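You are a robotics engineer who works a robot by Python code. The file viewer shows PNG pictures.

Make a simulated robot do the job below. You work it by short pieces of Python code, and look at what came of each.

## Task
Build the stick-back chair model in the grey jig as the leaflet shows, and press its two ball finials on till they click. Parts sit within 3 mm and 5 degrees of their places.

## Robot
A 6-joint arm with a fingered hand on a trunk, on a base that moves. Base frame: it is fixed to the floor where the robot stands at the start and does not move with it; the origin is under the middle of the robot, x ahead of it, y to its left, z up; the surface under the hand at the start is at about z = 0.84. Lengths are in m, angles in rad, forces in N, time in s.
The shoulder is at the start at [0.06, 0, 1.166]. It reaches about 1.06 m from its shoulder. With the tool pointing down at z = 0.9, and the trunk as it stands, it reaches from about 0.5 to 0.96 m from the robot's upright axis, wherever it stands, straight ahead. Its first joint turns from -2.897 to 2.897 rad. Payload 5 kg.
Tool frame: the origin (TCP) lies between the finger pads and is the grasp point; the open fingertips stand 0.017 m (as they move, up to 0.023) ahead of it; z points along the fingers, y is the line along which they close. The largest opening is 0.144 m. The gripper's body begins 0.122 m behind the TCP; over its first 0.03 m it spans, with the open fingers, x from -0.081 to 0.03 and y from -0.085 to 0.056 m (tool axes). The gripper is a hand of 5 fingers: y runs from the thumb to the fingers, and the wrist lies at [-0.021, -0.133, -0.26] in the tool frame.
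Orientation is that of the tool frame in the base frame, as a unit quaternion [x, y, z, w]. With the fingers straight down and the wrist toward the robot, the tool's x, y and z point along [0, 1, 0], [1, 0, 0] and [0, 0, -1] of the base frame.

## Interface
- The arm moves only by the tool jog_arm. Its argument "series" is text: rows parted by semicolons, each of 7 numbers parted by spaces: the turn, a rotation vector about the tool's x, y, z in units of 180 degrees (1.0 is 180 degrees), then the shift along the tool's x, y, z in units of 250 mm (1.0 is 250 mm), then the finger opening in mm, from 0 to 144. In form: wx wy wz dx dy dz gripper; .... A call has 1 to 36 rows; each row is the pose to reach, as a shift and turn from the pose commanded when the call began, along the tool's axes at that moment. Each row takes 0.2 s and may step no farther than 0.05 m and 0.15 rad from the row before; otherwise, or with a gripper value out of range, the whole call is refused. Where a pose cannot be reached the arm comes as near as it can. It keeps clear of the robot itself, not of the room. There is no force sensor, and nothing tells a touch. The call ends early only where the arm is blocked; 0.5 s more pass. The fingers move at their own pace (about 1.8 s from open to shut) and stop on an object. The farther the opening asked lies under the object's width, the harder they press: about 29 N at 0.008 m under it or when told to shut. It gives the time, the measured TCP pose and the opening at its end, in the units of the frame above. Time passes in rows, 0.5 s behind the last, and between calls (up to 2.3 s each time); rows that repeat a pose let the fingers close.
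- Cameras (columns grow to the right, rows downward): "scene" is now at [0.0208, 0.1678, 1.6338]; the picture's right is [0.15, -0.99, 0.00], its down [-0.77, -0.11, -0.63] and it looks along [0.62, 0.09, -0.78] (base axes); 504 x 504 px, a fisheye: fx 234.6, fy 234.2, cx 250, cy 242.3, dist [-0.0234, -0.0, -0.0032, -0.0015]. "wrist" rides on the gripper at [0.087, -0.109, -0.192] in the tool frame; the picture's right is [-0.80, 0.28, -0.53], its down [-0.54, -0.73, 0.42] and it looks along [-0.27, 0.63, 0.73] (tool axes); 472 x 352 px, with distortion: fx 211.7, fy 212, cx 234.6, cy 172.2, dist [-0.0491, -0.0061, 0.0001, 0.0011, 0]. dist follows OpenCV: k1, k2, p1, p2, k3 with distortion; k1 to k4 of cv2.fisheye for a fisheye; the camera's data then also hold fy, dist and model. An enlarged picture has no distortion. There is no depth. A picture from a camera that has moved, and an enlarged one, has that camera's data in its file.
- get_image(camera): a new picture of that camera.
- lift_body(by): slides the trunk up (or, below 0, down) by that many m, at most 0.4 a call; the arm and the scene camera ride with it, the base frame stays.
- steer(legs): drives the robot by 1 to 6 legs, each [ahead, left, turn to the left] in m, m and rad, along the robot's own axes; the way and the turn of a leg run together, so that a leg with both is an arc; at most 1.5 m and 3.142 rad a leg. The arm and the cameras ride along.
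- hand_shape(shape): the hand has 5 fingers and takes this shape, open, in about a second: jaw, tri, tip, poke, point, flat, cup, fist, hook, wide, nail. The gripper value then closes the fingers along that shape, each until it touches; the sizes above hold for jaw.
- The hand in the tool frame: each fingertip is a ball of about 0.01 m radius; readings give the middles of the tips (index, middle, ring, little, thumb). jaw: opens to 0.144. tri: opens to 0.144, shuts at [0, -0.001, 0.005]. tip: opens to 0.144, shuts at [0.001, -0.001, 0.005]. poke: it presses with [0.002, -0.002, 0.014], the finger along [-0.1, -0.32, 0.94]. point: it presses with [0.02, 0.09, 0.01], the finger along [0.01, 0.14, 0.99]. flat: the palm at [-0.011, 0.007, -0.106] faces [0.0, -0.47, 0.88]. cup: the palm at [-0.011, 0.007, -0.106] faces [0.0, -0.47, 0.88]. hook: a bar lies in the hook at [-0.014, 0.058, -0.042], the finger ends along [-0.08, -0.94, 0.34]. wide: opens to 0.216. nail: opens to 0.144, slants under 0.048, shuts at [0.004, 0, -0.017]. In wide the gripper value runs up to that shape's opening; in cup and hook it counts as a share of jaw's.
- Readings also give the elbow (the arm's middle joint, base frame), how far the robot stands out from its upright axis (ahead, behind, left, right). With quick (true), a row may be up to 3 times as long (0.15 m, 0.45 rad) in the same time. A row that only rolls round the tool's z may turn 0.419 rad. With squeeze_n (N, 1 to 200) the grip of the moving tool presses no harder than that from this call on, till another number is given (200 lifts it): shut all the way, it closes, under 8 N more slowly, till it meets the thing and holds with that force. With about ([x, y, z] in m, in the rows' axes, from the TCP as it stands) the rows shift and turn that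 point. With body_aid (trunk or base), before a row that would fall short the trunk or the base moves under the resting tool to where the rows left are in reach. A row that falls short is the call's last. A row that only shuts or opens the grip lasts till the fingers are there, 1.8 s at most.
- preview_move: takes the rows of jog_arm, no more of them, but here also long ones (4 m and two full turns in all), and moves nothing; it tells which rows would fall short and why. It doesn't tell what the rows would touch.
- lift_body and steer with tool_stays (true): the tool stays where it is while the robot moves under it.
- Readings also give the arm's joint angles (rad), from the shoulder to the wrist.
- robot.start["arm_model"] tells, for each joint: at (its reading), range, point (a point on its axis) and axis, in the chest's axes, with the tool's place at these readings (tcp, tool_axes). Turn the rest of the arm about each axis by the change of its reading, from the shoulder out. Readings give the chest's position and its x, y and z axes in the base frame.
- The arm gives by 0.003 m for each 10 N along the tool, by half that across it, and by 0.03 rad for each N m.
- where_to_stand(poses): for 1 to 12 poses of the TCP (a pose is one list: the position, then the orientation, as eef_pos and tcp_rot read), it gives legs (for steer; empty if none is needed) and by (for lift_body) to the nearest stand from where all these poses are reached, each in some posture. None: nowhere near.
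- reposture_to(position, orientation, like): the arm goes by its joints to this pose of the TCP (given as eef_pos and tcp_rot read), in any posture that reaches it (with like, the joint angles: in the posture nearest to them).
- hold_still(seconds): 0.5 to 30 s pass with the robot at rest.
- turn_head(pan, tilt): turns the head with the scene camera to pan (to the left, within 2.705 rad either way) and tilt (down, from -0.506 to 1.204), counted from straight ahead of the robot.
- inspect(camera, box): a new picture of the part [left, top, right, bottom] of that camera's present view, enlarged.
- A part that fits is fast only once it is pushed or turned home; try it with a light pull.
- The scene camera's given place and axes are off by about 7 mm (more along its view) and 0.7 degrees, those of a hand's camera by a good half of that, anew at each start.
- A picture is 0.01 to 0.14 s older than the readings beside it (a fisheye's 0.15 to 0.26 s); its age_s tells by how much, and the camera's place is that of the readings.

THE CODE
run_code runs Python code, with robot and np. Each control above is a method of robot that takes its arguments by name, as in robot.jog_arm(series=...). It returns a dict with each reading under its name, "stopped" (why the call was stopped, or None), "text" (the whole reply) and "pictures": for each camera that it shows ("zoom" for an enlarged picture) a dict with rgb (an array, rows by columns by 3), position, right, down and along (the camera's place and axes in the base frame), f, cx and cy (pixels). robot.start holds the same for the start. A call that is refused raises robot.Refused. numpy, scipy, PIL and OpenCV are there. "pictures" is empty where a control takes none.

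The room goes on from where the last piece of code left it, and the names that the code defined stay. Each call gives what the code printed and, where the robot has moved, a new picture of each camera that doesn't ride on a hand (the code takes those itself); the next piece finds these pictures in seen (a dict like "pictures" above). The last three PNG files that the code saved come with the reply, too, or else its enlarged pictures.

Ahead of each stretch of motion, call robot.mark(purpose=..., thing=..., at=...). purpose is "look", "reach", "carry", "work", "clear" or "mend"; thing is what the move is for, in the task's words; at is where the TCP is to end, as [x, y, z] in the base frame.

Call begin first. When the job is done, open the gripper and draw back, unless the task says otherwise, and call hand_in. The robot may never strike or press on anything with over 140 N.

Request:
begin()

```text
The code runs in /workdir/runs/start0.
time: 0.0
eef_pos: [0.5113, -0.1184, 1.1038]
tcp_rot: [0.708, 0.707, 0.0, -0.001]
grip_width: 0.1438
shape: jaw
fingertips: [[0.0087, 0.0809, 0.0053], [-0.0161, 0.082, 0.006], [-0.0387, 0.0829, -0.0003], [-0.0615, 0.0806, -0.0263], [0.0, -0.0831, 0.0033]]
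joint angles: [0.414, -0.209, 0.0, 2.26, 0.33, 0.627, -0.927]
elbow: [0.0273, 0.013, 1.5201]
trunk travel left (down, up): [-0.575, 0.015]
robot x, y, heading: [-0.0009, 0.0014, 0.003]
stands out: [0.619, 0.319, 0.319, 0.319]
chest position: [0.0003, -0.0002, 1.165]
chest axes: [[1.0, 0.0, -0.0004], [0.0, 1.0, -0.0001], [0.0004, 0.0001, 1.0]]
head pan, tilt: [0.147, 0.894]
at 0 s; pictures: scene
```

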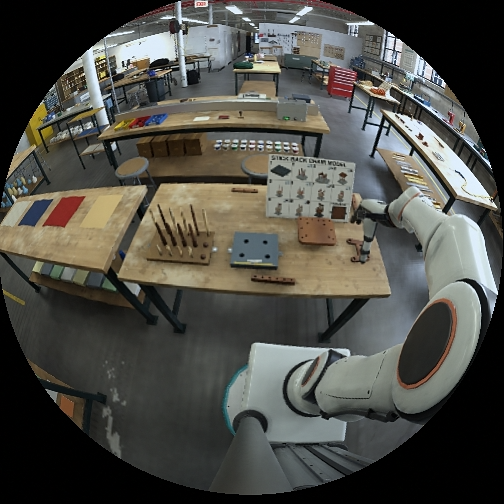

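```python
from PIL import Image
import numpy as np
print(robot.start.keys())
print(robot.start['arm_model'])
def zoom(cam, box, name):
    r = robot.inspect(camera=cam, box=box)
    p = r['pictures']['zoom']
    Image.fromarray(p['rgb']).save(name)
    return p
z1 = zoom('scene',[262,148,362,228],'leaf.png')
z2 = zoom('scene',[135,190,235,280],'rack.png')
z3 = zoom('scene',[220,205,380,300],'mid.png')
print({k:v for k,v in z1.items() if k!='rgb'}, z1['rgb'].shape)
```

```text
dict_keys(['stopped', 'text', 'time', 'eef_pos', 'tcp_rot', 'grip_width', 'shape', 'fingertips', 'joint angles', 'elbow', 'trunk travel left (down, up)', 'robot x, y, heading', 'stands out', 'chest position', 'chest axes', 'head pan, tilt', 'pictures', 'arm_model'])
{'at': [0.41434, -0.21031, 0.0, 2.26072, 0.32917, 0.6271, -0.92729], 'range': [[-2.86234, 2.86234], [-1.46608, 2.05949], [0.0, 0.0], [0.03491, 2.56563], [-2.86234, 2.86234], [-2.86234, 2.86234], [-3.00197, 3.00197]], 'point': [[0.0596, -0.0001, -0.1714], [0.0595, -0.0002, 0.0003], [0.0392, 0.0087, 0.104], [0.0269, 0.0141, 0.3544], [0.15, -0.0401, 0.3285], [0.3766, -0.1397, 0.1999], [0.4188, -0.1397, 0.144]], 'axis': [[0.0004, 0.0001, -1.0], [0.4026, 0.9154, 0.0003], [0.0, 0.0, 0.0], [0.4026, 0.9154, 0.0003], [0.8123, -0.3571, -0.4612], [0.8543, 0.5195, 0.0179], [0.6022, 0.0, -0.7983]], 'slides': [False, False, False, False, False, False, False], 'tcp': [0.5101, -0.1184, -0.0603], 'tool_axes': [[0.0, 1.0, 0.0001], [1.0, 0.0, 0.0005], [0.0005, 0.0001, -1.0]]}
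{'position': array([0.0208, 0.1678, 1.6338]), 'right': array([ 1.453e-01, -9.894e-01,  1.000e-04]), 'down': array([-0.7714, -0.1133, -0.6262]), 'along': array([ 0.6196,  0.0909, -0.7797]), 'f': 994.6, 'cx': -51.2, 'cy': 516.4, 'age_s': 0.239} (504, 504, 3)
at 0 s; pictures: leaf.png, rack.png, mid.png
```

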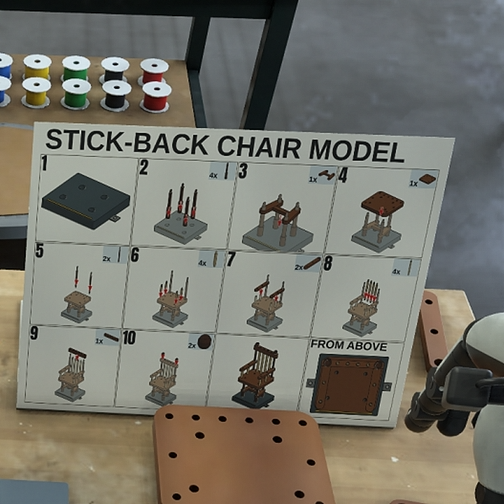

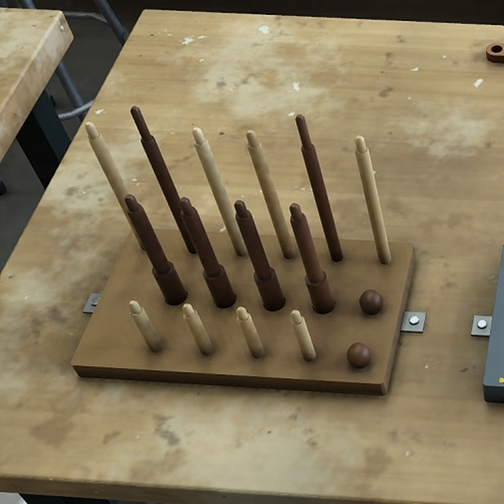

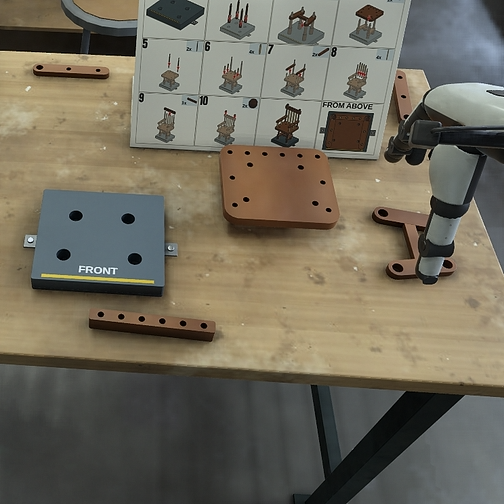

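```python
def grid(cam, boxes, name, cols=2):
    ims=[]; ps=[]
    for b in boxes:
        p=robot.inspect(camera=cam, box=b)['pictures']['zoom']; ps.append(p); ims.append(p['rgb'])
    h=max(i.shape[0] for i in ims); w=max(i.shape[1] for i in ims)
    rows=(len(ims)+cols-1)//cols
    out=np.zeros((rows*h,cols*w,3),np.uint8)
    for k,i in enumerate(ims):
        out[(k//cols)*h:(k//cols)*h+i.shape[0],(k%cols)*w:(k%cols)*w+i.shape[1]]=i
    Image.fromarray(out).save(name)
    return ps
grid('scene',[[268,160,312,204],[310,160,354,204],[265,183,309,227],[308,183,352,227]],'l1.png')
```

```text
at 0 s; pictures: l1.png
```

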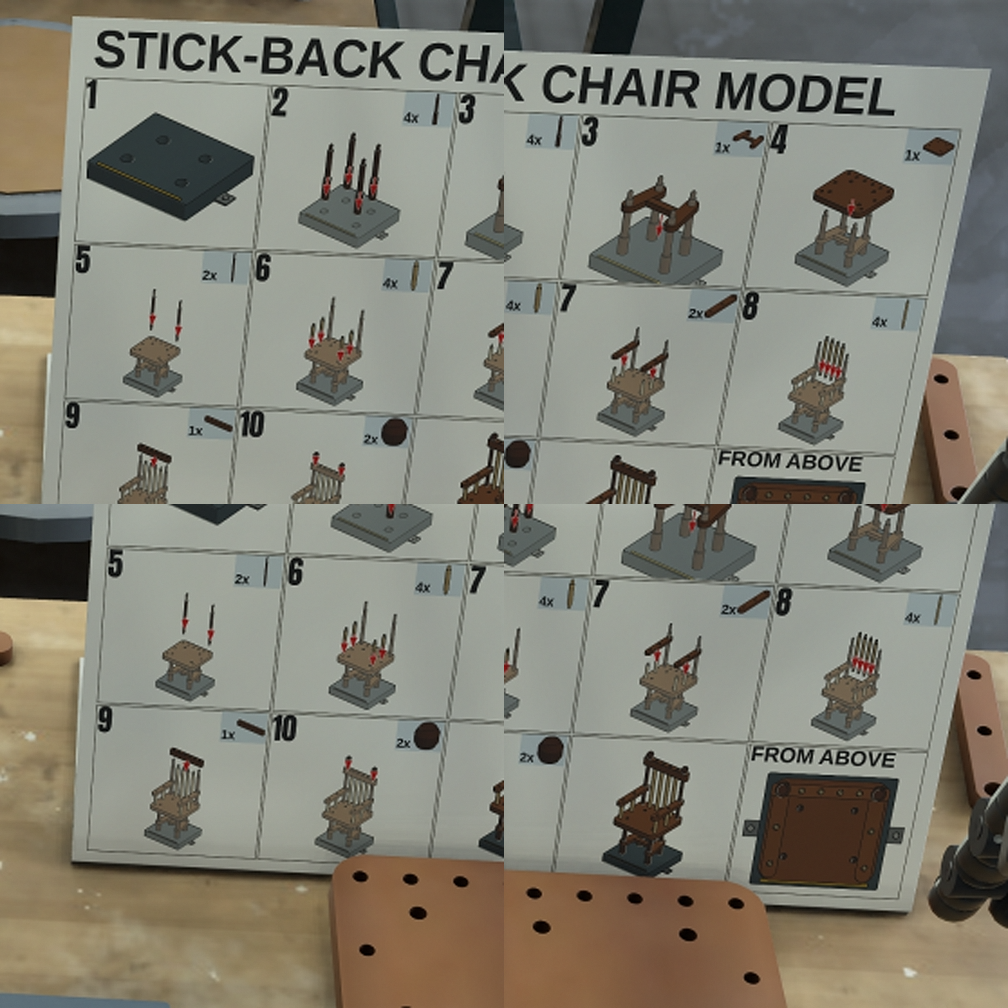

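```python
grid('scene',[[312,167,334,189],[310,185,332,207],[308,200,330,222],[328,200,350,222]],'l1.png')
r=robot.get_image(camera='wrist'); w=r['pictures']['wrist']; Image.fromarray(w['rgb']).resize((944,704)).save('w.png')
print({k:v for k,v in w.items() if k!='rgb'})
print({k:v for k,v in robot.start['pictures']['scene'].items() if k!='rgb'})
grid('scene',[[222,222,286,286],[290,200,354,264],[325,215,389,279],[222,165,286,229]],'l2.png')
```

```text
{'position': array([ 0.4029, -0.0316,  1.2942]), 'right': array([ 0.2845, -0.7962,  0.5339]), 'down': array([-0.7258, -0.5427, -0.4226]), 'along': array([ 0.6263, -0.2673, -0.7324]), 'f': 211.7, 'cx': 234.6, 'cy': 172.2, 'fy': 212.0, 'dist': array([-0.0491, -0.0061,  0.0001,  0.0011,  0.    ]), 'model': 'radial', 'age_s': 0.039}
{'position': array([0.0208, 0.1678, 1.6338]), 'right': array([ 1.453e-01, -9.894e-01,  1.000e-04]), 'down': array([-0.7714, -0.1133, -0.6262]), 'along': array([ 0.6196,  0.0909, -0.7797]), 'f': 234.6, 'cx': 250.0, 'cy': 242.3, 'fy': 234.2, 'dist': array([-0.0234, -0.    , -0.0032, -0.0015]), 'model': 'fisheye', 'age_s': 0.239}
at 0 s; pictures: l1.png, w.png, l2.png
```

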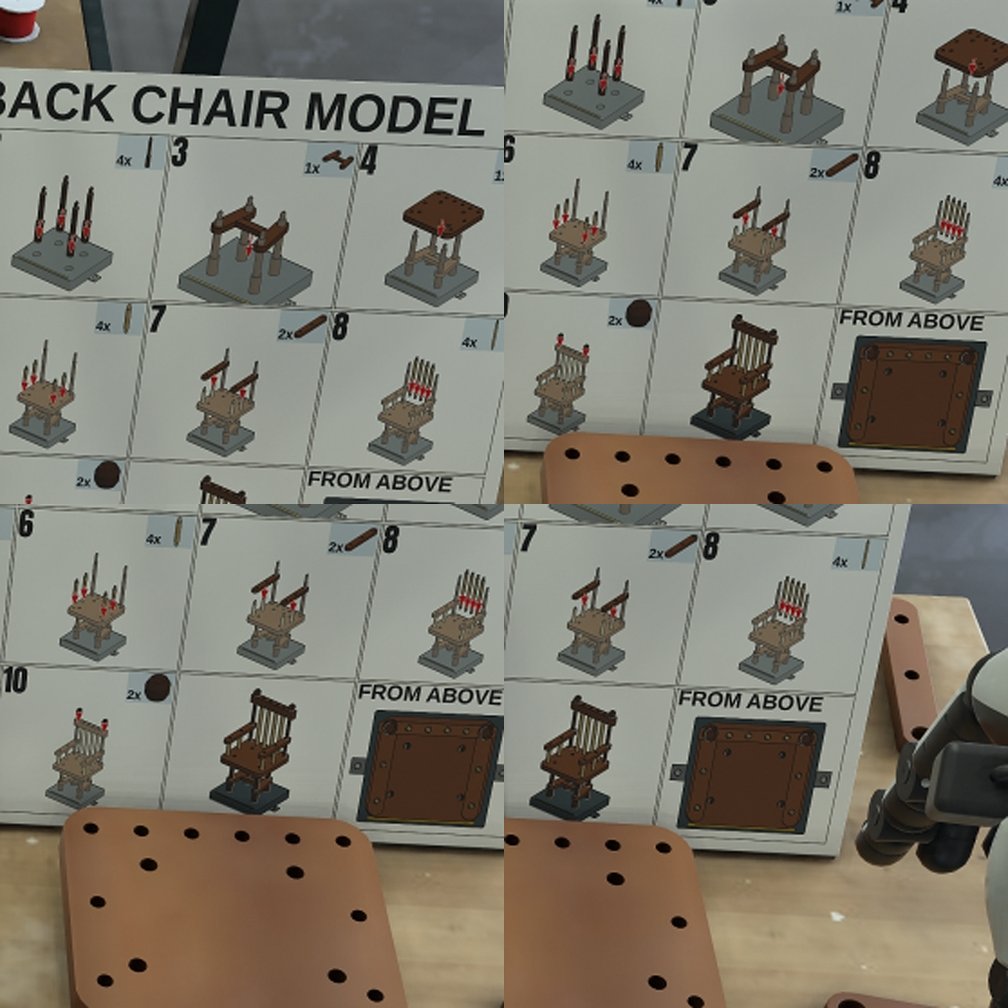

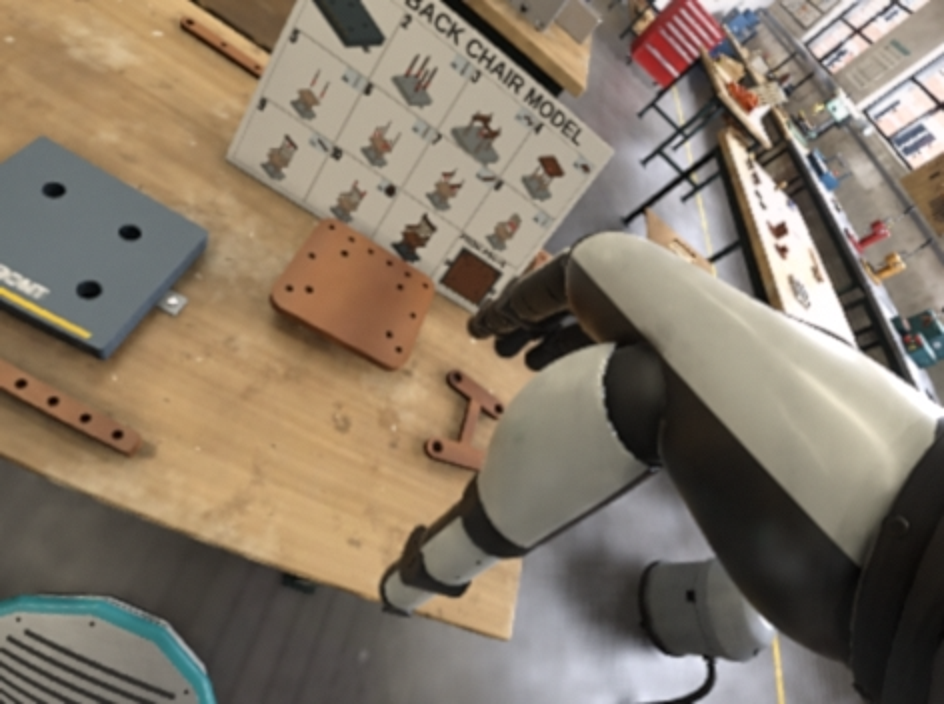

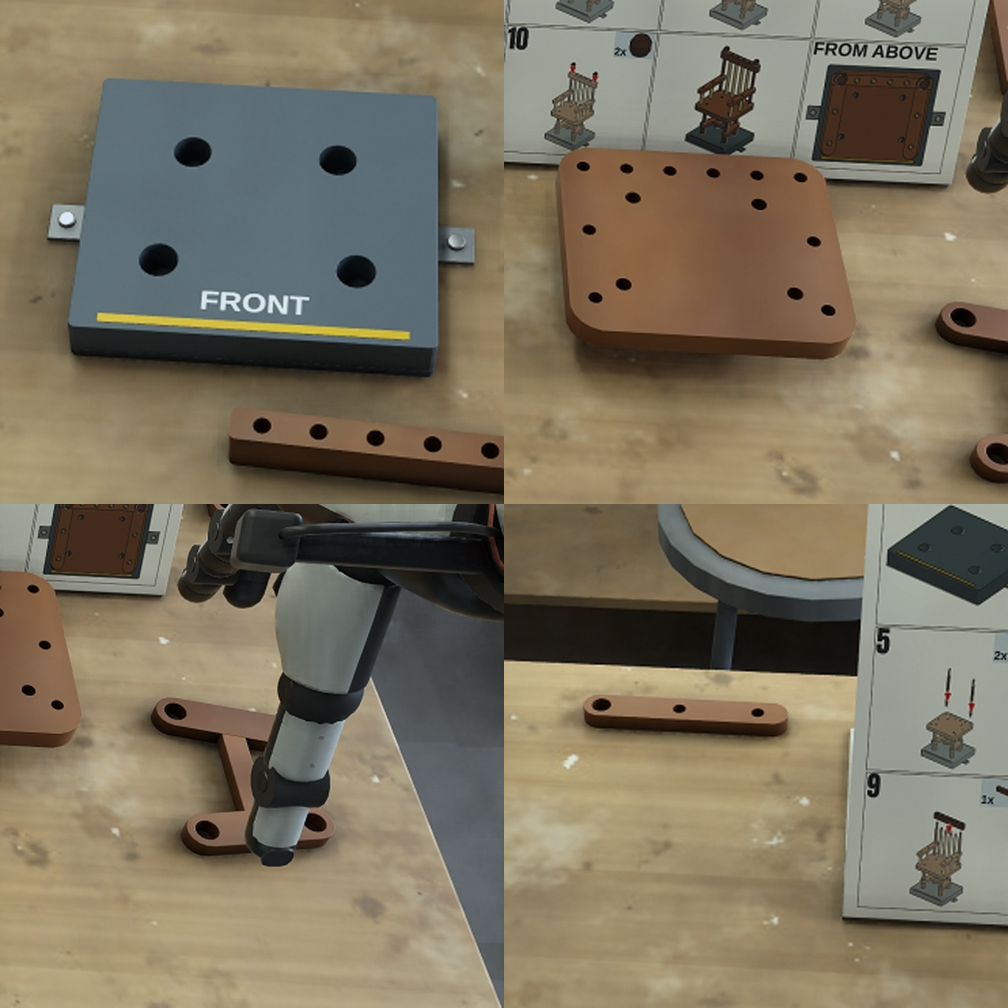

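```python
import cv2
from scipy.spatial.transform import Rotation as Rot
from PIL import ImageDraw
np.set_printoptions(precision=4,suppress=True,linewidth=160)
def camR(p):
    R=np.array([p['right'],p['down'],p['along']],float).T
    U,S,V=np.linalg.svd(R); return U@V
def ray(p,u,v):
    f=p['f']; fy=p.get('fy',f)
    if p.get('model')=='fisheye':
        K=np.array([[f,0,p['cx']],[0,fy,p['cy']],[0,0,1.]])
        x,y=cv2.fisheye.undistortPoints(np.array([[[u,v]]],float),K,np.array(p['dist'],float))[0,0]
    elif p.get('model')=='radial':
        K=np.array([[f,0,p['cx']],[0,fy,p['cy']],[0,0,1.]])
        x,y=cv2.undistortPoints(np.array([[[u,v]]],float),K,np.array(p['dist'],float))[0,0]
    else:
        x,y=(u-p['cx'])/f,(v-p['cy'])/fy
    d=camR(p)@np.array([x,y,1.]); return np.array(p['position'],float),d/np.linalg.norm(d)
def onz(p,u,v,z):
    o,d=ray(p,u,v); return o+d*(z-o[2])/d[2]
def proj(p,X):
    X=np.atleast_2d(np.array(X,float)); c=(X-np.array(p['position']))@camR(p)
    f=p['f']; fy=p.get('fy',f); K=np.array([[f,0,p['cx']],[0,fy,p['cy']],[0,0,1.]])
    if p.get('model')=='fisheye':
        uv=cv2.fisheye.projectPoints(c[None],np.zeros(3),np.zeros(3),K,np.array(p['dist'],float))[0][0]
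    elif p.get('model')=='radial':
        uv=cv2.projectPoints(c,np.zeros(3),np.zeros(3),K,np.array(p['dist'],float))[0][:,0]
    else:
        uv=np.c_[c[:,0]/c[:,2]*f+p['cx'],c[:,1]/c[:,2]*fy+p['cy']]
    return uv
def tri(rays):
    A=np.zeros((3,3));b=np.zeros(3)
    for o,d in rays:
        M=np.eye(3)-np.outer(d,d);A+=M;b+=M@o
    X=np.linalg.solve(A,b)
    return X,[float(np.linalg.norm(np.cross(X-o,d))) for o,d in rays]
def save2(p,name,s=2,pts=None,gam=1.0):
    a=p['rgb']
    if gam!=1: a=(255*(a/255.)**gam).astype(np.uint8)
    im=Image.fromarray(a).resize((a.shape[1]*s,a.shape[0]*s),Image.BICUBIC)
    if pts is not None:
        d=ImageDraw.Draw(im)
        for u,v in pts:
            u=(u+.5)*s-.5;v=(v+.5)*s-.5
            d.line([u-4,v,u+4,v],fill=(0,255,0));d.line([u,v-4,u,v+4],fill=(0,255,0))
    im.save(name)
def zz(cam,box): return robot.inspect(camera=cam,box=[int(b) for b in box])['pictures']['zoom']
zr=zz('scene',[140,195,220,275]); save2(zr,'rack.png',gam=.8)
zj=zz('scene',[220,220,300,300]); save2(zj,'jig.png')
print({k:v for k,v in zr.items() if k!='rgb'})
wj=zz('wrist',[0,40,140,180]); save2(wj,'wj.png')
print({k:v for k,v in wj.items() if k!='rgb'},wj['rgb'].shape)
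```

```text
{'position': array([0.0208, 0.1678, 1.6338]), 'right': array([ 0.1453, -0.9894,  0.0001]), 'down': array([-0.7714, -0.1133, -0.6262]), 'along': array([ 0.6196,  0.0909, -0.7797]), 'f': 1293.3, 'cx': 670.1, 'cy': 297.3, 'age_s': 0.239}
{'position': array([ 0.4029, -0.0316,  1.2942]), 'right': array([ 0.2845, -0.7962,  0.5339]), 'down': array([-0.7258, -0.5427, -0.4226]), 'along': array([ 0.6263, -0.2673, -0.7324]), 'f': 458.2, 'cx': 635.4, 'cy': 332.2, 'age_s': 0.039} (351, 472, 3)
at 0 s; pictures: rack.png, jig.png, wj.png
```

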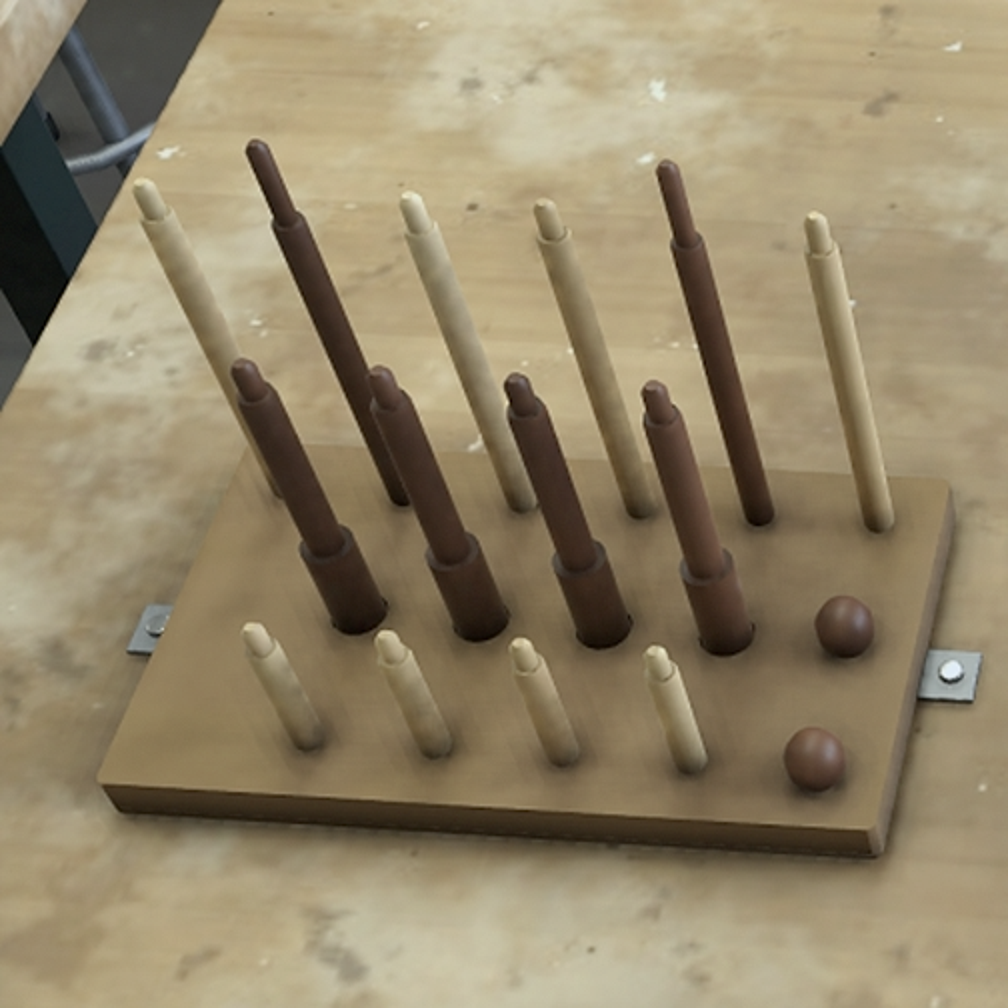

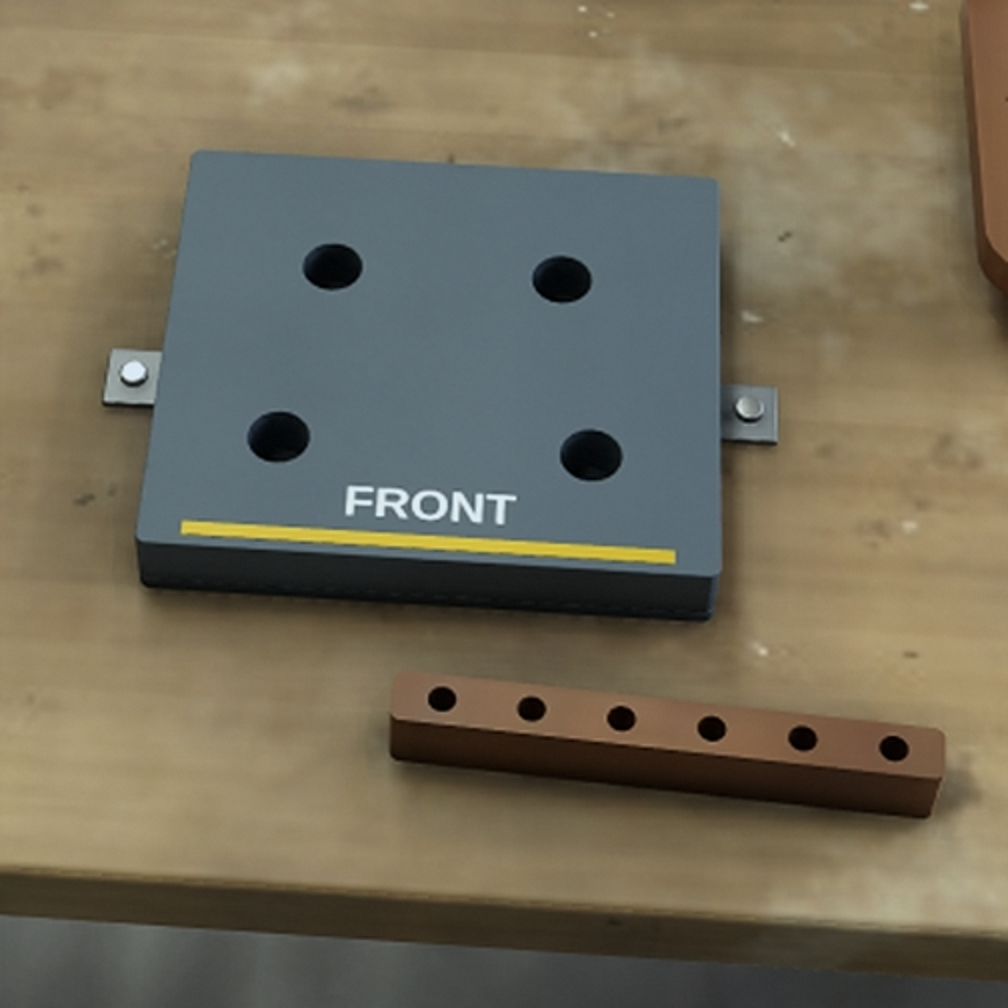

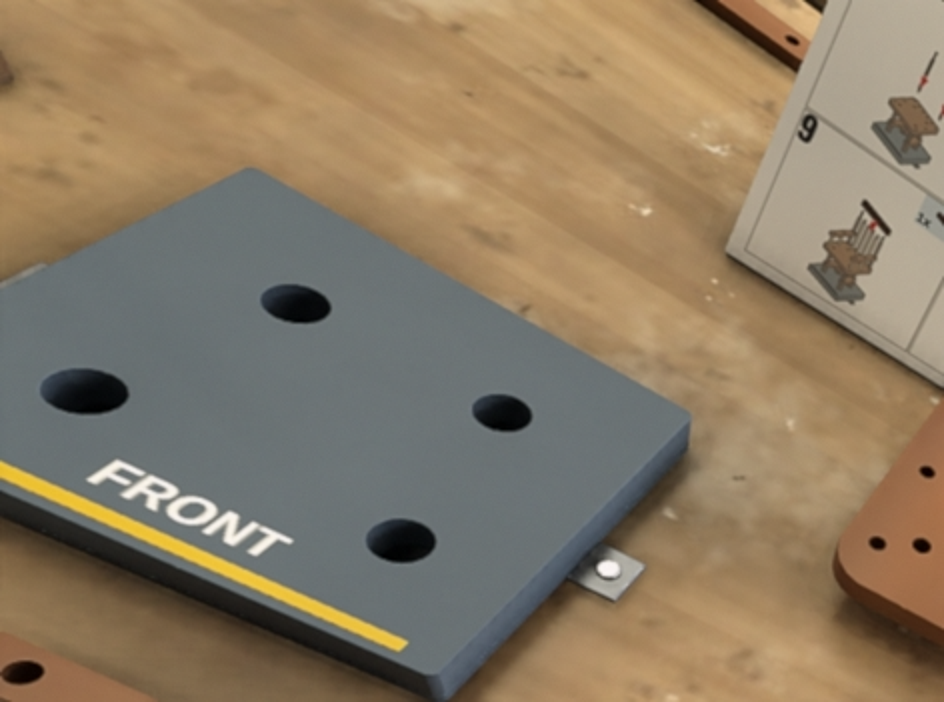

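```python
from scipy import ndimage as ndi
def hole(p,u,v,r=25,frac=0.5):
    # sub-pixel ellipse of dark blob near (u,v)
    a=p['rgb'].astype(float).max(2)
    u0=int(round(u));v0=int(round(v))
    x0=max(0,u0-r);y0=max(0,v0-r)
    sub=a[y0:v0+r+1,x0:u0+r+1]
    S=4
    s=cv2.resize(sub,None,fx=S,fy=S,interpolation=cv2.INTER_CUBIC)
    lo=np.percentile(sub[max(0,v0-y0-2):v0-y0+3,max(0,u0-x0-2):u0-x0+3],30)
    hi=np.median(np.r_[sub[0],sub[-1],sub[:,0],sub[:,-1]])
    m=s<lo+frac*(hi-lo)
    L,n=ndi.label(m); k=L[int((v-y0+.5)*S),int((u-x0+.5)*S)]
    if k==0: return None
    mm=ndi.binary_fill_holes(L==k).astype(np.uint8)
    c=max(cv2.findContours(mm,cv2.RETR_EXTERNAL,cv2.CHAIN_APPROX_NONE)[0],key=len)
    (cx,cy),(A,B),an=cv2.fitEllipse(c)
    return np.array([(cx+.5)/S-.5+x0,(cy+.5)/S-.5+y0,(max(A,B)+1)/S,(min(A,B)+1)/S])
js=[(332,266),(562,279),(278,437),(591,455)]
jw=[(296,303),(502,412),(84,391),(401,540)]
for a,b in zip(js,jw):
    h1=hole(zj,a[0]/2,a[1]/2,22,.6);h2=hole(wj,b[0]/2,b[1]/2,28,.6)
    X,e=tri([ray(zj,*h1[:2]),ray(wj,*h2[:2])])
    print(h1,h2,X,e, h1[2]/zj['f']*((X-zj['position'])@zj['along']))
for a in [(442,698),(532,708),(621,718),(712,728),(802,738),(894,748)]:
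    h1=hole(zj,a[0]/2,a[1]/2,9,.5); X=onz(zj,*h1[:2],.865);print(h1,X,h1[2]/zj['f']*((X-zj['position'])@zj['along']))
print('rack')
for n,a in dict(leg1=(358,612),leg4=(726,633),st1=(308,738),st4=(691,760),sp1=(282,490),sp6=(878,520),b1=(844,626),b2=(814,758),c1=(100,782),c2=(868,828),c3=(950,480)).items():
    print(n,onz(zr,a[0]/2,a[1]/2,.86))
ws=zz('wrist',[120,90,280,250]); save2(ws,'ws.png')
zs=zz('scene',[290,200,370,280]); save2(zs,'zs.png')
wc=zz('wrist',[0,140,120,260]); save2(wc,'wc.png')
```

```text
[165.9877 132.9876  29.5614  23.1771] [147.7909 151.6958  34.6484  18.8903] [0.6374 0.2733 0.8596] [0.0008795916689853129, 0.0008795916689852027] 0.020595282669056966
[280.5925 139.4376  29.6527  23.4111] [250.8878 206.2275  29.6469  18.3307] [0.6436 0.1937 0.8594] [0.0007754581707324065, 0.0007754581707323814] 0.020592710848909637
[138.9486 218.111   30.9733  25.5095] [ 42.7397 195.6235  42.1899  22.7164] [0.5633 0.2798 0.8586] [0.0011111687907817758, 0.0011111687907817505] 0.02061422831462911
[295.1851 227.3647  31.0562  25.7353] [200.4562 270.2052  34.0392  21.7894] [0.5712 0.1762 0.8586] [0.0009183818966281994, 0.0009183818966280435] 0.02056982080462735
[220.5852 349.1433  13.9598  12.3415] [0.4695 0.213  0.865 ] 0.008614916833416905
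[265.3856 354.0703  13.9903  12.2839] [0.4701 0.1853 0.865 ] 0.008612454674901555
[310.2601 358.9164  14.0531  12.3743] [0.4707 0.1577 0.865 ] 0.008630190072415339
[355.4764 363.9136  14.1157  12.4244] [0.4712 0.1299 0.865 ] 0.008647051920776519
[400.9517 368.8784  14.349   12.1769] [0.4718 0.1022 0.865 ] 0.008768238172721132
[446.4901 373.8537  14.477   12.2775] [0.4724 0.0745 0.865 ] 0.008824658407803648
rack
leg1 [0.5728 0.6276 0.86  ]
leg4 [0.5834 0.4857 0.86  ]
st1 [0.5138 0.6233 0.86  ]
st4 [0.5247 0.4812 0.86  ]
sp1 [0.6273 0.6809 0.86  ]
sp6 [0.6465 0.4431 0.86  ]
b1 [0.5932 0.4423 0.86  ]
b2 [0.5321 0.437  0.86  ]
c1 [0.4841 0.6903 0.86  ]
c2 [0.5052 0.4096 0.86  ]
c3 [0.671  0.4201 0.86  ]
at 0 s; pictures: ws.png, zs.png, wc.png
```

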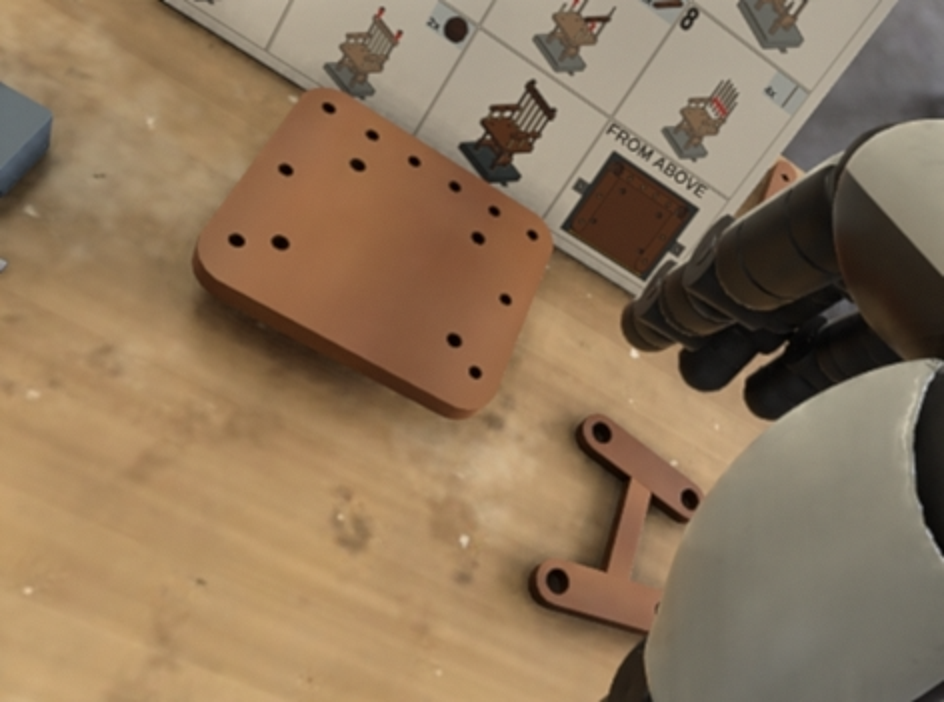

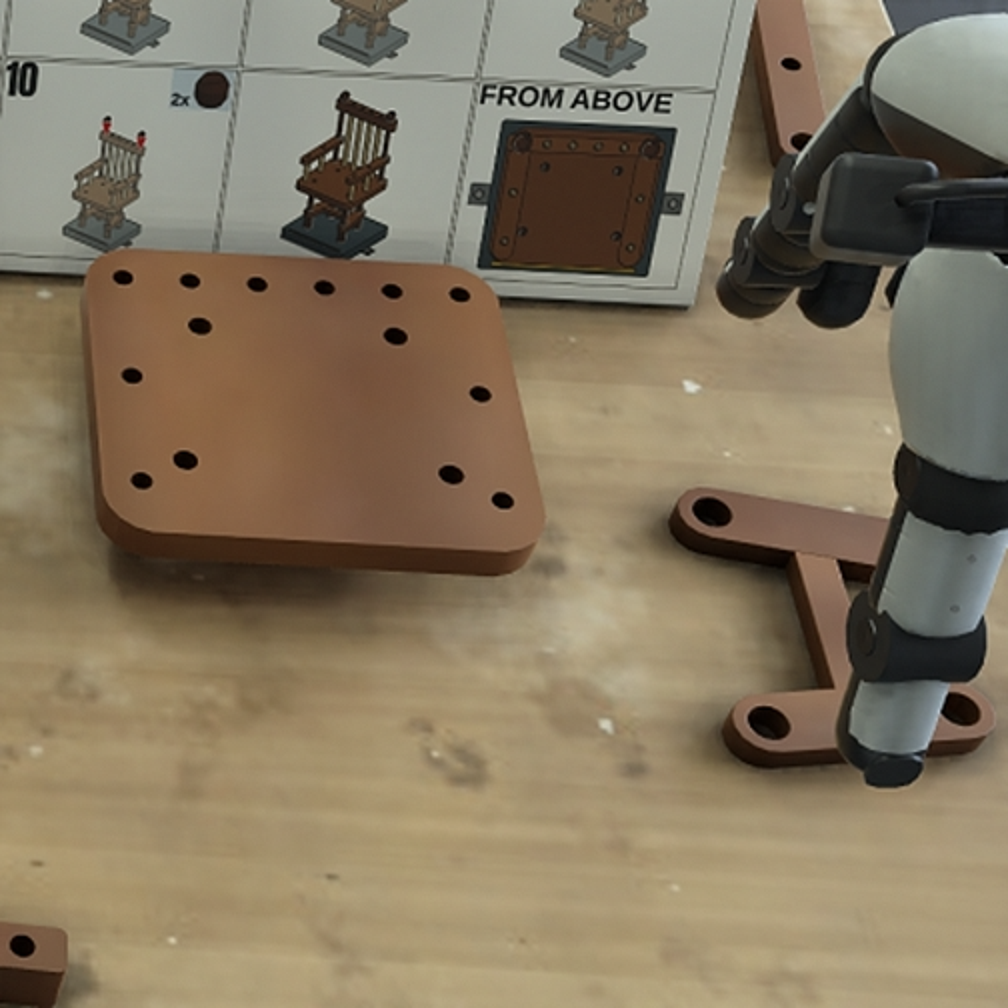

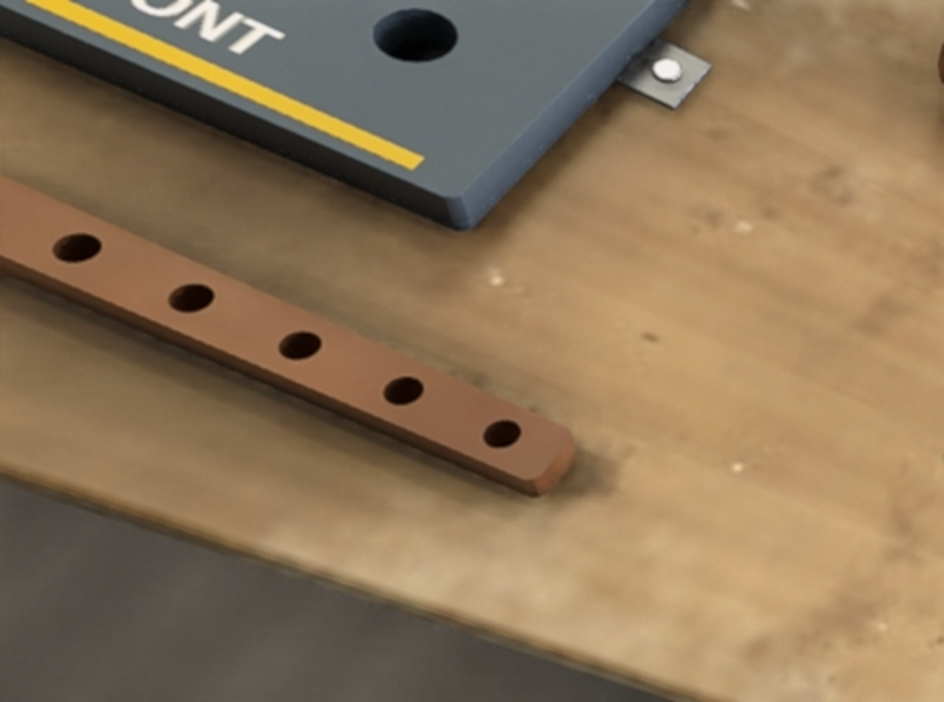

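```python
ss=[(123,277),(190,281),(257,284),(324,288),(392,291),(460,294),(200,325),(396,336),(132,376),(480,394),(185,460),(451,474),(141,481),(503,500)]
sw=[(328,107),(372,135),(414,161),(454,186),(494,211),(532,235),(357,164),(478,238),(285,169),(505,299),(280,242),(454,340),(236,240),(475,372)]
seat0=[];OBS0=[]
for a,b in zip(ss,sw):
    h1=hole(zs,a[0]/2,a[1]/2,9,.5);h2=hole(ws,b[0]/2,b[1]/2,7,.5)
    X,e=tri([ray(zs,*h1[:2]),ray(ws,*h2[:2])]); seat0.append(X)
    print(X,round(e[0],4), round(h1[2]/zs['f']*((X-zs['position'])@zs['along']),4))
seat0=np.array(seat0)
for a,b in zip([(710,511),(768,721)],[(601,431),(557,581)]):
    h1=hole(zs,a[0]/2,a[1]/2,14,.5);h2=hole(ws,b[0]/2,b[1]/2,9,.5)
    X,e=tri([ray(zs,*h1[:2]),ray(ws,*h2[:2])])
    print('H',X,round(e[0],4), round(h1[2]/zs['f']*((X-zs['position'])@zs['along']),4))
print(onz(ws,690/2,498/2,.845),onz(zs,960/2,708/2,.845))
za=zz('scene',[210,160,280,230]); save2(za,'za.png')
zb=zz('scene',[325,170,395,240]); save2(zb,'zb.png')
zall=zz('scene',[110,140,400,330]); save2(zall,'zall.png')
```

```text
[0.7902 0.0452 0.8788] 0.0003 0.0084
[0.7923 0.0173 0.8787] 0.0002 0.0083
[ 0.7948 -0.0106  0.8784] 0.0002 0.0085
[ 0.7963 -0.0382  0.879 ] 0.0001 0.0085
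[ 0.7981 -0.066   0.8793] 0.0001 0.0086
[ 0.7997 -0.0936  0.8798] 0.0001 0.0086
[0.7669 0.0133 0.8784] 0.0003 0.0096
[ 0.7726 -0.0661  0.8788] 0.0001 0.0098
[0.7353 0.0408 0.8779] 0.0004 0.0083
[ 0.7449 -0.098   0.879 ] 0.0001 0.0086
[0.693  0.0195 0.8777] 0.0004 0.0097
[ 0.7005 -0.0837  0.8781] 0.0002 0.01
[0.6799 0.0365 0.8774] 0.0005 0.0084
[ 0.6899 -0.1025  0.8782] 0.0002 0.0086
H [ 0.7272 -0.1984  0.8433] 0.0002 0.0164
H [ 0.6237 -0.2059  0.8431] 0.0 0.0167
[ 0.7205 -0.2721  0.845 ] [ 0.6396 -0.2784  0.845 ]
at 0 s; pictures: za.png, zb.png, zall.png
```

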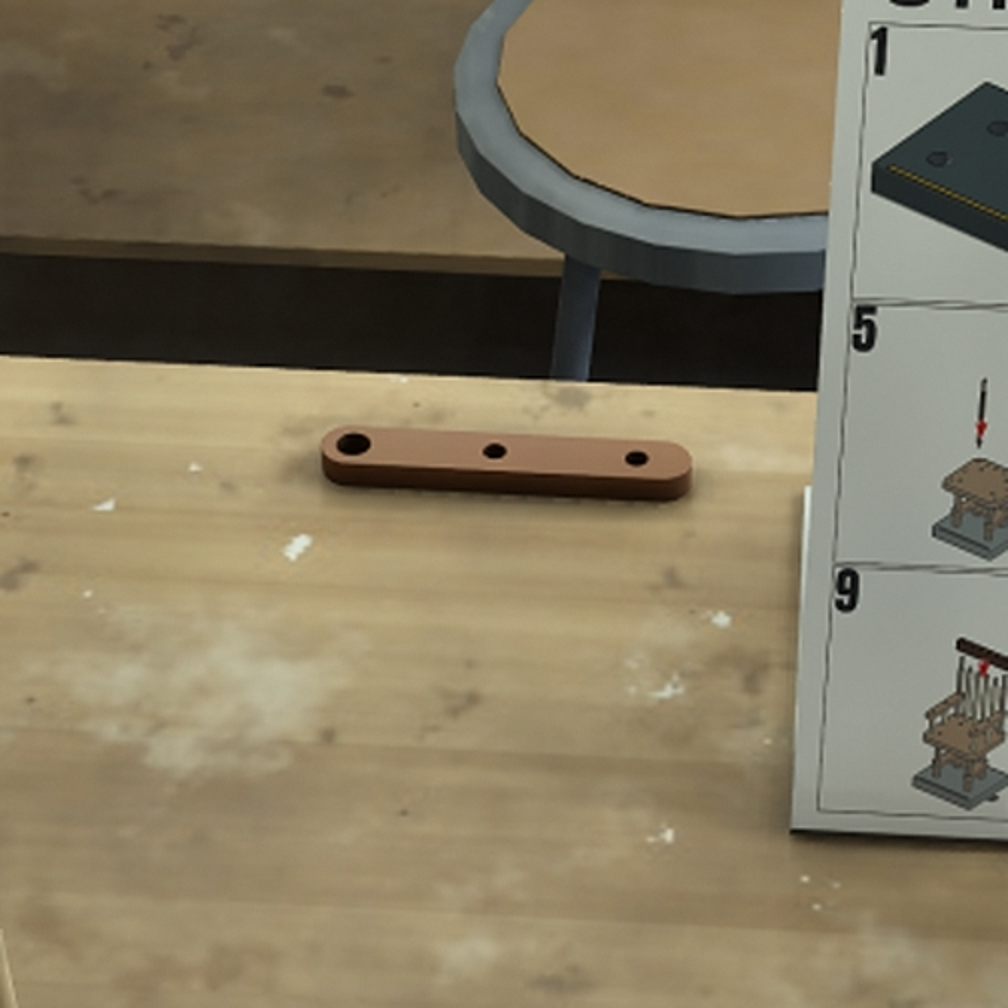

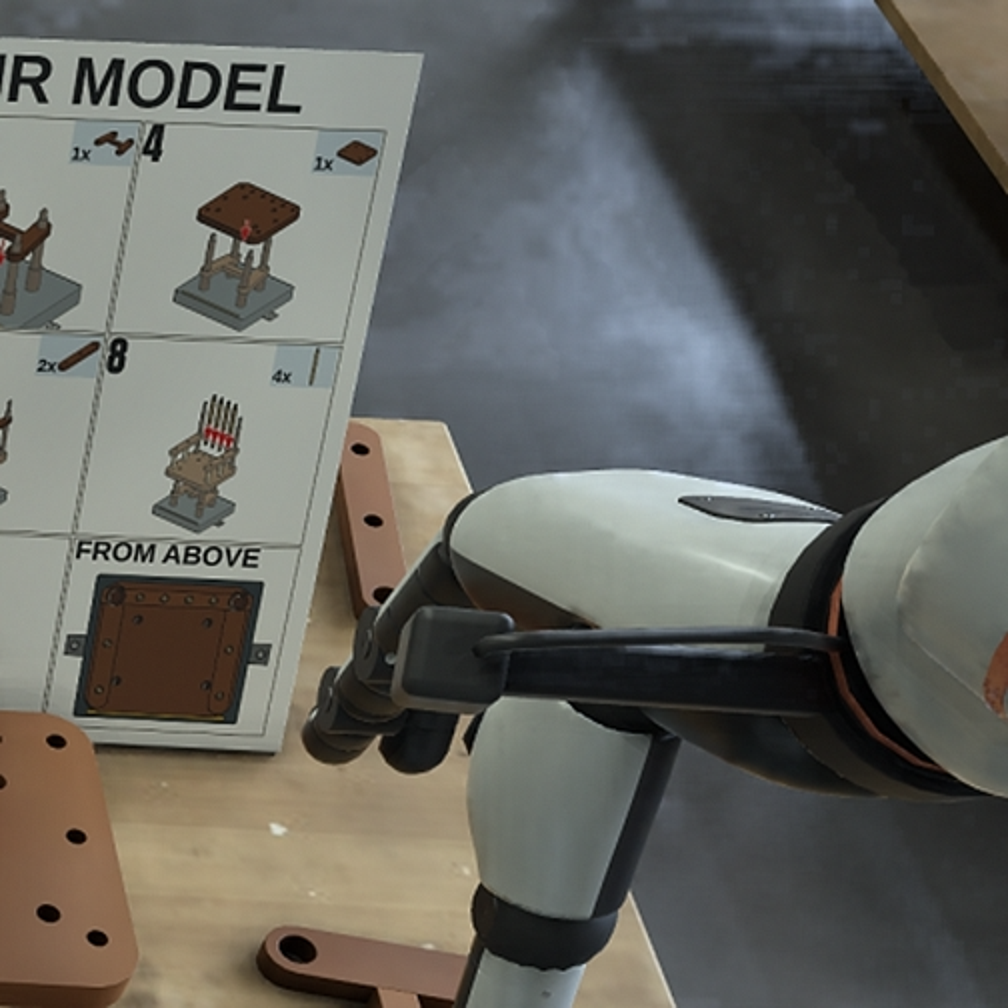

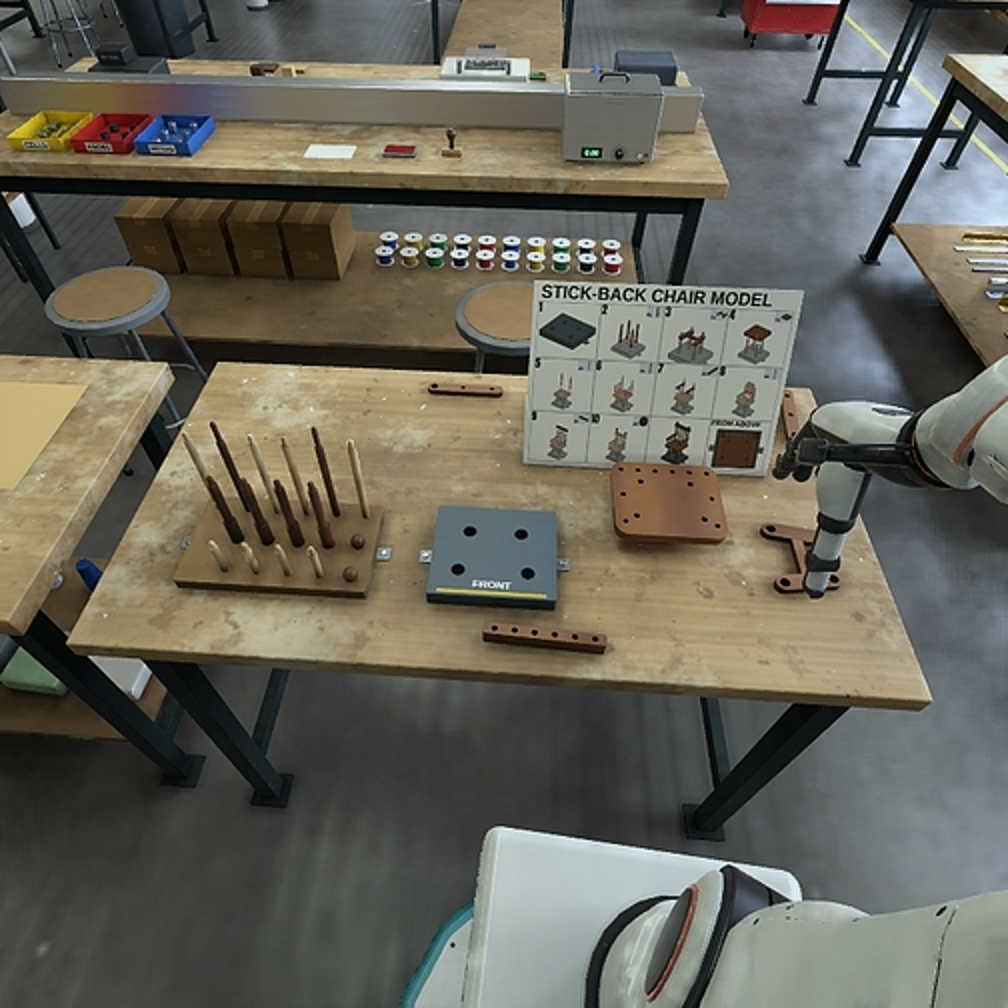

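```python
for a in [(353,443),(495,450),(637,458)]:
    h=hole(za,a[0]/2,a[1]/2,12,.5); X=onz(za,*h[:2],.845); print('arm1',X,h[2]/za['f']*((X-za['position'])@za['along']))
for a in [(360,448),(373,520),(382,594)]:
    print('arm2',onz(zb,a[0]/2,a[1]/2,.845))
print('leaflet bottom',onz(za,790/2,830/2,.835),onz(zb,275/2,752/2,.835))
print('table',[onz(zall,a/2,b/2,.835) for a,b in [(68,645),(930,703),(215,363),(810,390)]])
def height(p,base,top,z0):
    B=onz(p,base[0]/2,base[1]/2,z0); o,d=ray(p,top[0]/2,top[1]/2)
    X,e=tri([(o,d),(B,np.array([0,0,1.]))]); return B,X[2]-z0,e[0]
z0=.853
print('leg4',[height(zr,(726,631),t,z0) for t in [(707,568),(662,415),(654,388)]])
print('leg3',[height(zr,(605,625),t,z0) for t in [(579,558),(524,408),(516,380)]])
print('post',[height(zr,(761,513),t,z0) for t in [(688,242),(667,166)]])
print('spindle',[height(zr,(878,519),t,z0) for t in [(822,250),(815,218)]])
print('stump',[height(zr,(692,760),t,z0) for t in [(661,673),(656,652)]])
print('rack thick',height(zr,(872,855),(868,828),.835))
print('jig thick',height(zj,(710,618),(716,574),.835))
print('crest thick',height(zj,(928,816),(938,776),.835))
print('arm thick',height(za,(500,493),(500,472),.835))
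print('H thick',height(zs,(780,766),(784,740),.835))
print('seat thick',height(zs,(330,569),(335,544),.865))
r=robot.get_image(camera='wrist'); 
print('leaflet top',tri([ray(zall,535/2,281/2),ray(zall,535/2,281/2)]) if 0 else '', tri([ray(zall,804/2,290/2),ray(w,612/2,152/2)]), tri([ray(zall,523/2,463/2),ray(w,227/2,159/2)]))
```

```text
arm1 [0.9994 0.4    0.845 ] 0.013319440924584
arm1 [1.0032 0.3444 0.845 ] 0.00892737875639891
arm1 [1.0068 0.2886 0.845 ] 0.008848828482560954
arm2 [ 1.0696 -0.2752  0.845 ]
arm2 [ 1.0132 -0.273   0.845 ]
arm2 [ 0.9582 -0.2689  0.845 ]
leaflet bottom [0.8216 0.2082 0.835 ] [ 0.8527 -0.2087  0.835 ]
table [array([0.3721, 0.8046, 0.835 ]), array([ 0.4575, -0.3707,  0.835 ]), array([1.0189, 0.8604, 0.835 ]), array([ 1.1062, -0.3275,  0.835 ])]
leg4 [(array([0.5894, 0.4889, 0.853 ]), np.float64(0.03803667176367376), 8.860460781348798e-06), (array([0.5894, 0.4889, 0.853 ]), np.float64(0.12142478184692695), 0.00015627327199880777), (array([0.5894, 0.4889, 0.853 ]), np.float64(0.13499088901653122), 0.00017373278085316436)]
leg3 [(array([0.5855, 0.5356, 0.853 ]), np.float64(0.0406589811710274), 0.0003282087054806835), (array([0.5855, 0.5356, 0.853 ]), np.float64(0.12239562715954189), 0.00048731881184997823), (array([0.5855, 0.5356, 0.853 ]), np.float64(0.13615293146704588), 0.00016241557759976382)]
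post [(array([0.649 , 0.4925, 0.853 ]), np.float64(0.14699866349753843), 5.636112313919214e-05), (array([0.649 , 0.4925, 0.853 ]), np.float64(0.1825625780579332), 0.00015534060499795837)]
spindle [(array([0.6527, 0.4457, 0.853 ]), np.float64(0.14593618076636783), 0.0002904554258585271), (array([0.6527, 0.4457, 0.853 ]), np.float64(0.16119908034507335), 0.00026402489116488507)]
stump [(array([0.5293, 0.4836, 0.853 ]), np.float64(0.053428361433266236), 0.0002454243157887738), (array([0.5293, 0.4836, 0.853 ]), np.float64(0.06521734102596688), 9.523426751673056e-05)]
rack thick (array([0.5095, 0.4129, 0.835 ]), np.float64(0.017325377704144773), 0.0005064882808172797)
jig thick (array([0.5297, 0.1317, 0.835 ]), np.float64(0.026255540115913578), 0.00024227102406176502)
crest thick (array([0.4674, 0.0593, 0.835 ]), np.float64(0.024927341553397264), 0.0003681234574300752)
arm thick (array([0.9901, 0.34  , 0.835 ]), np.float64(0.01030774927522593), 9.552973567790371e-05)
H thick (array([ 0.6097, -0.2111,  0.835 ]), np.float64(0.01381611222118817), 0.0019384413860698937)
seat thick (array([ 0.6565, -0.0382,  0.865 ]), np.float64(0.014695922906787118), 0.0007976074057256191)
leaflet top  (array([ 1.0085, -0.1993,  1.0922]), [0.002156407590533085, 0.002156407590533092]) (array([0.8234, 0.208 , 0.8356]), [8.169467614804655e-05, 8.169467614805484e-05])
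at 0 s; pictures: none, as the robot has not moved
```

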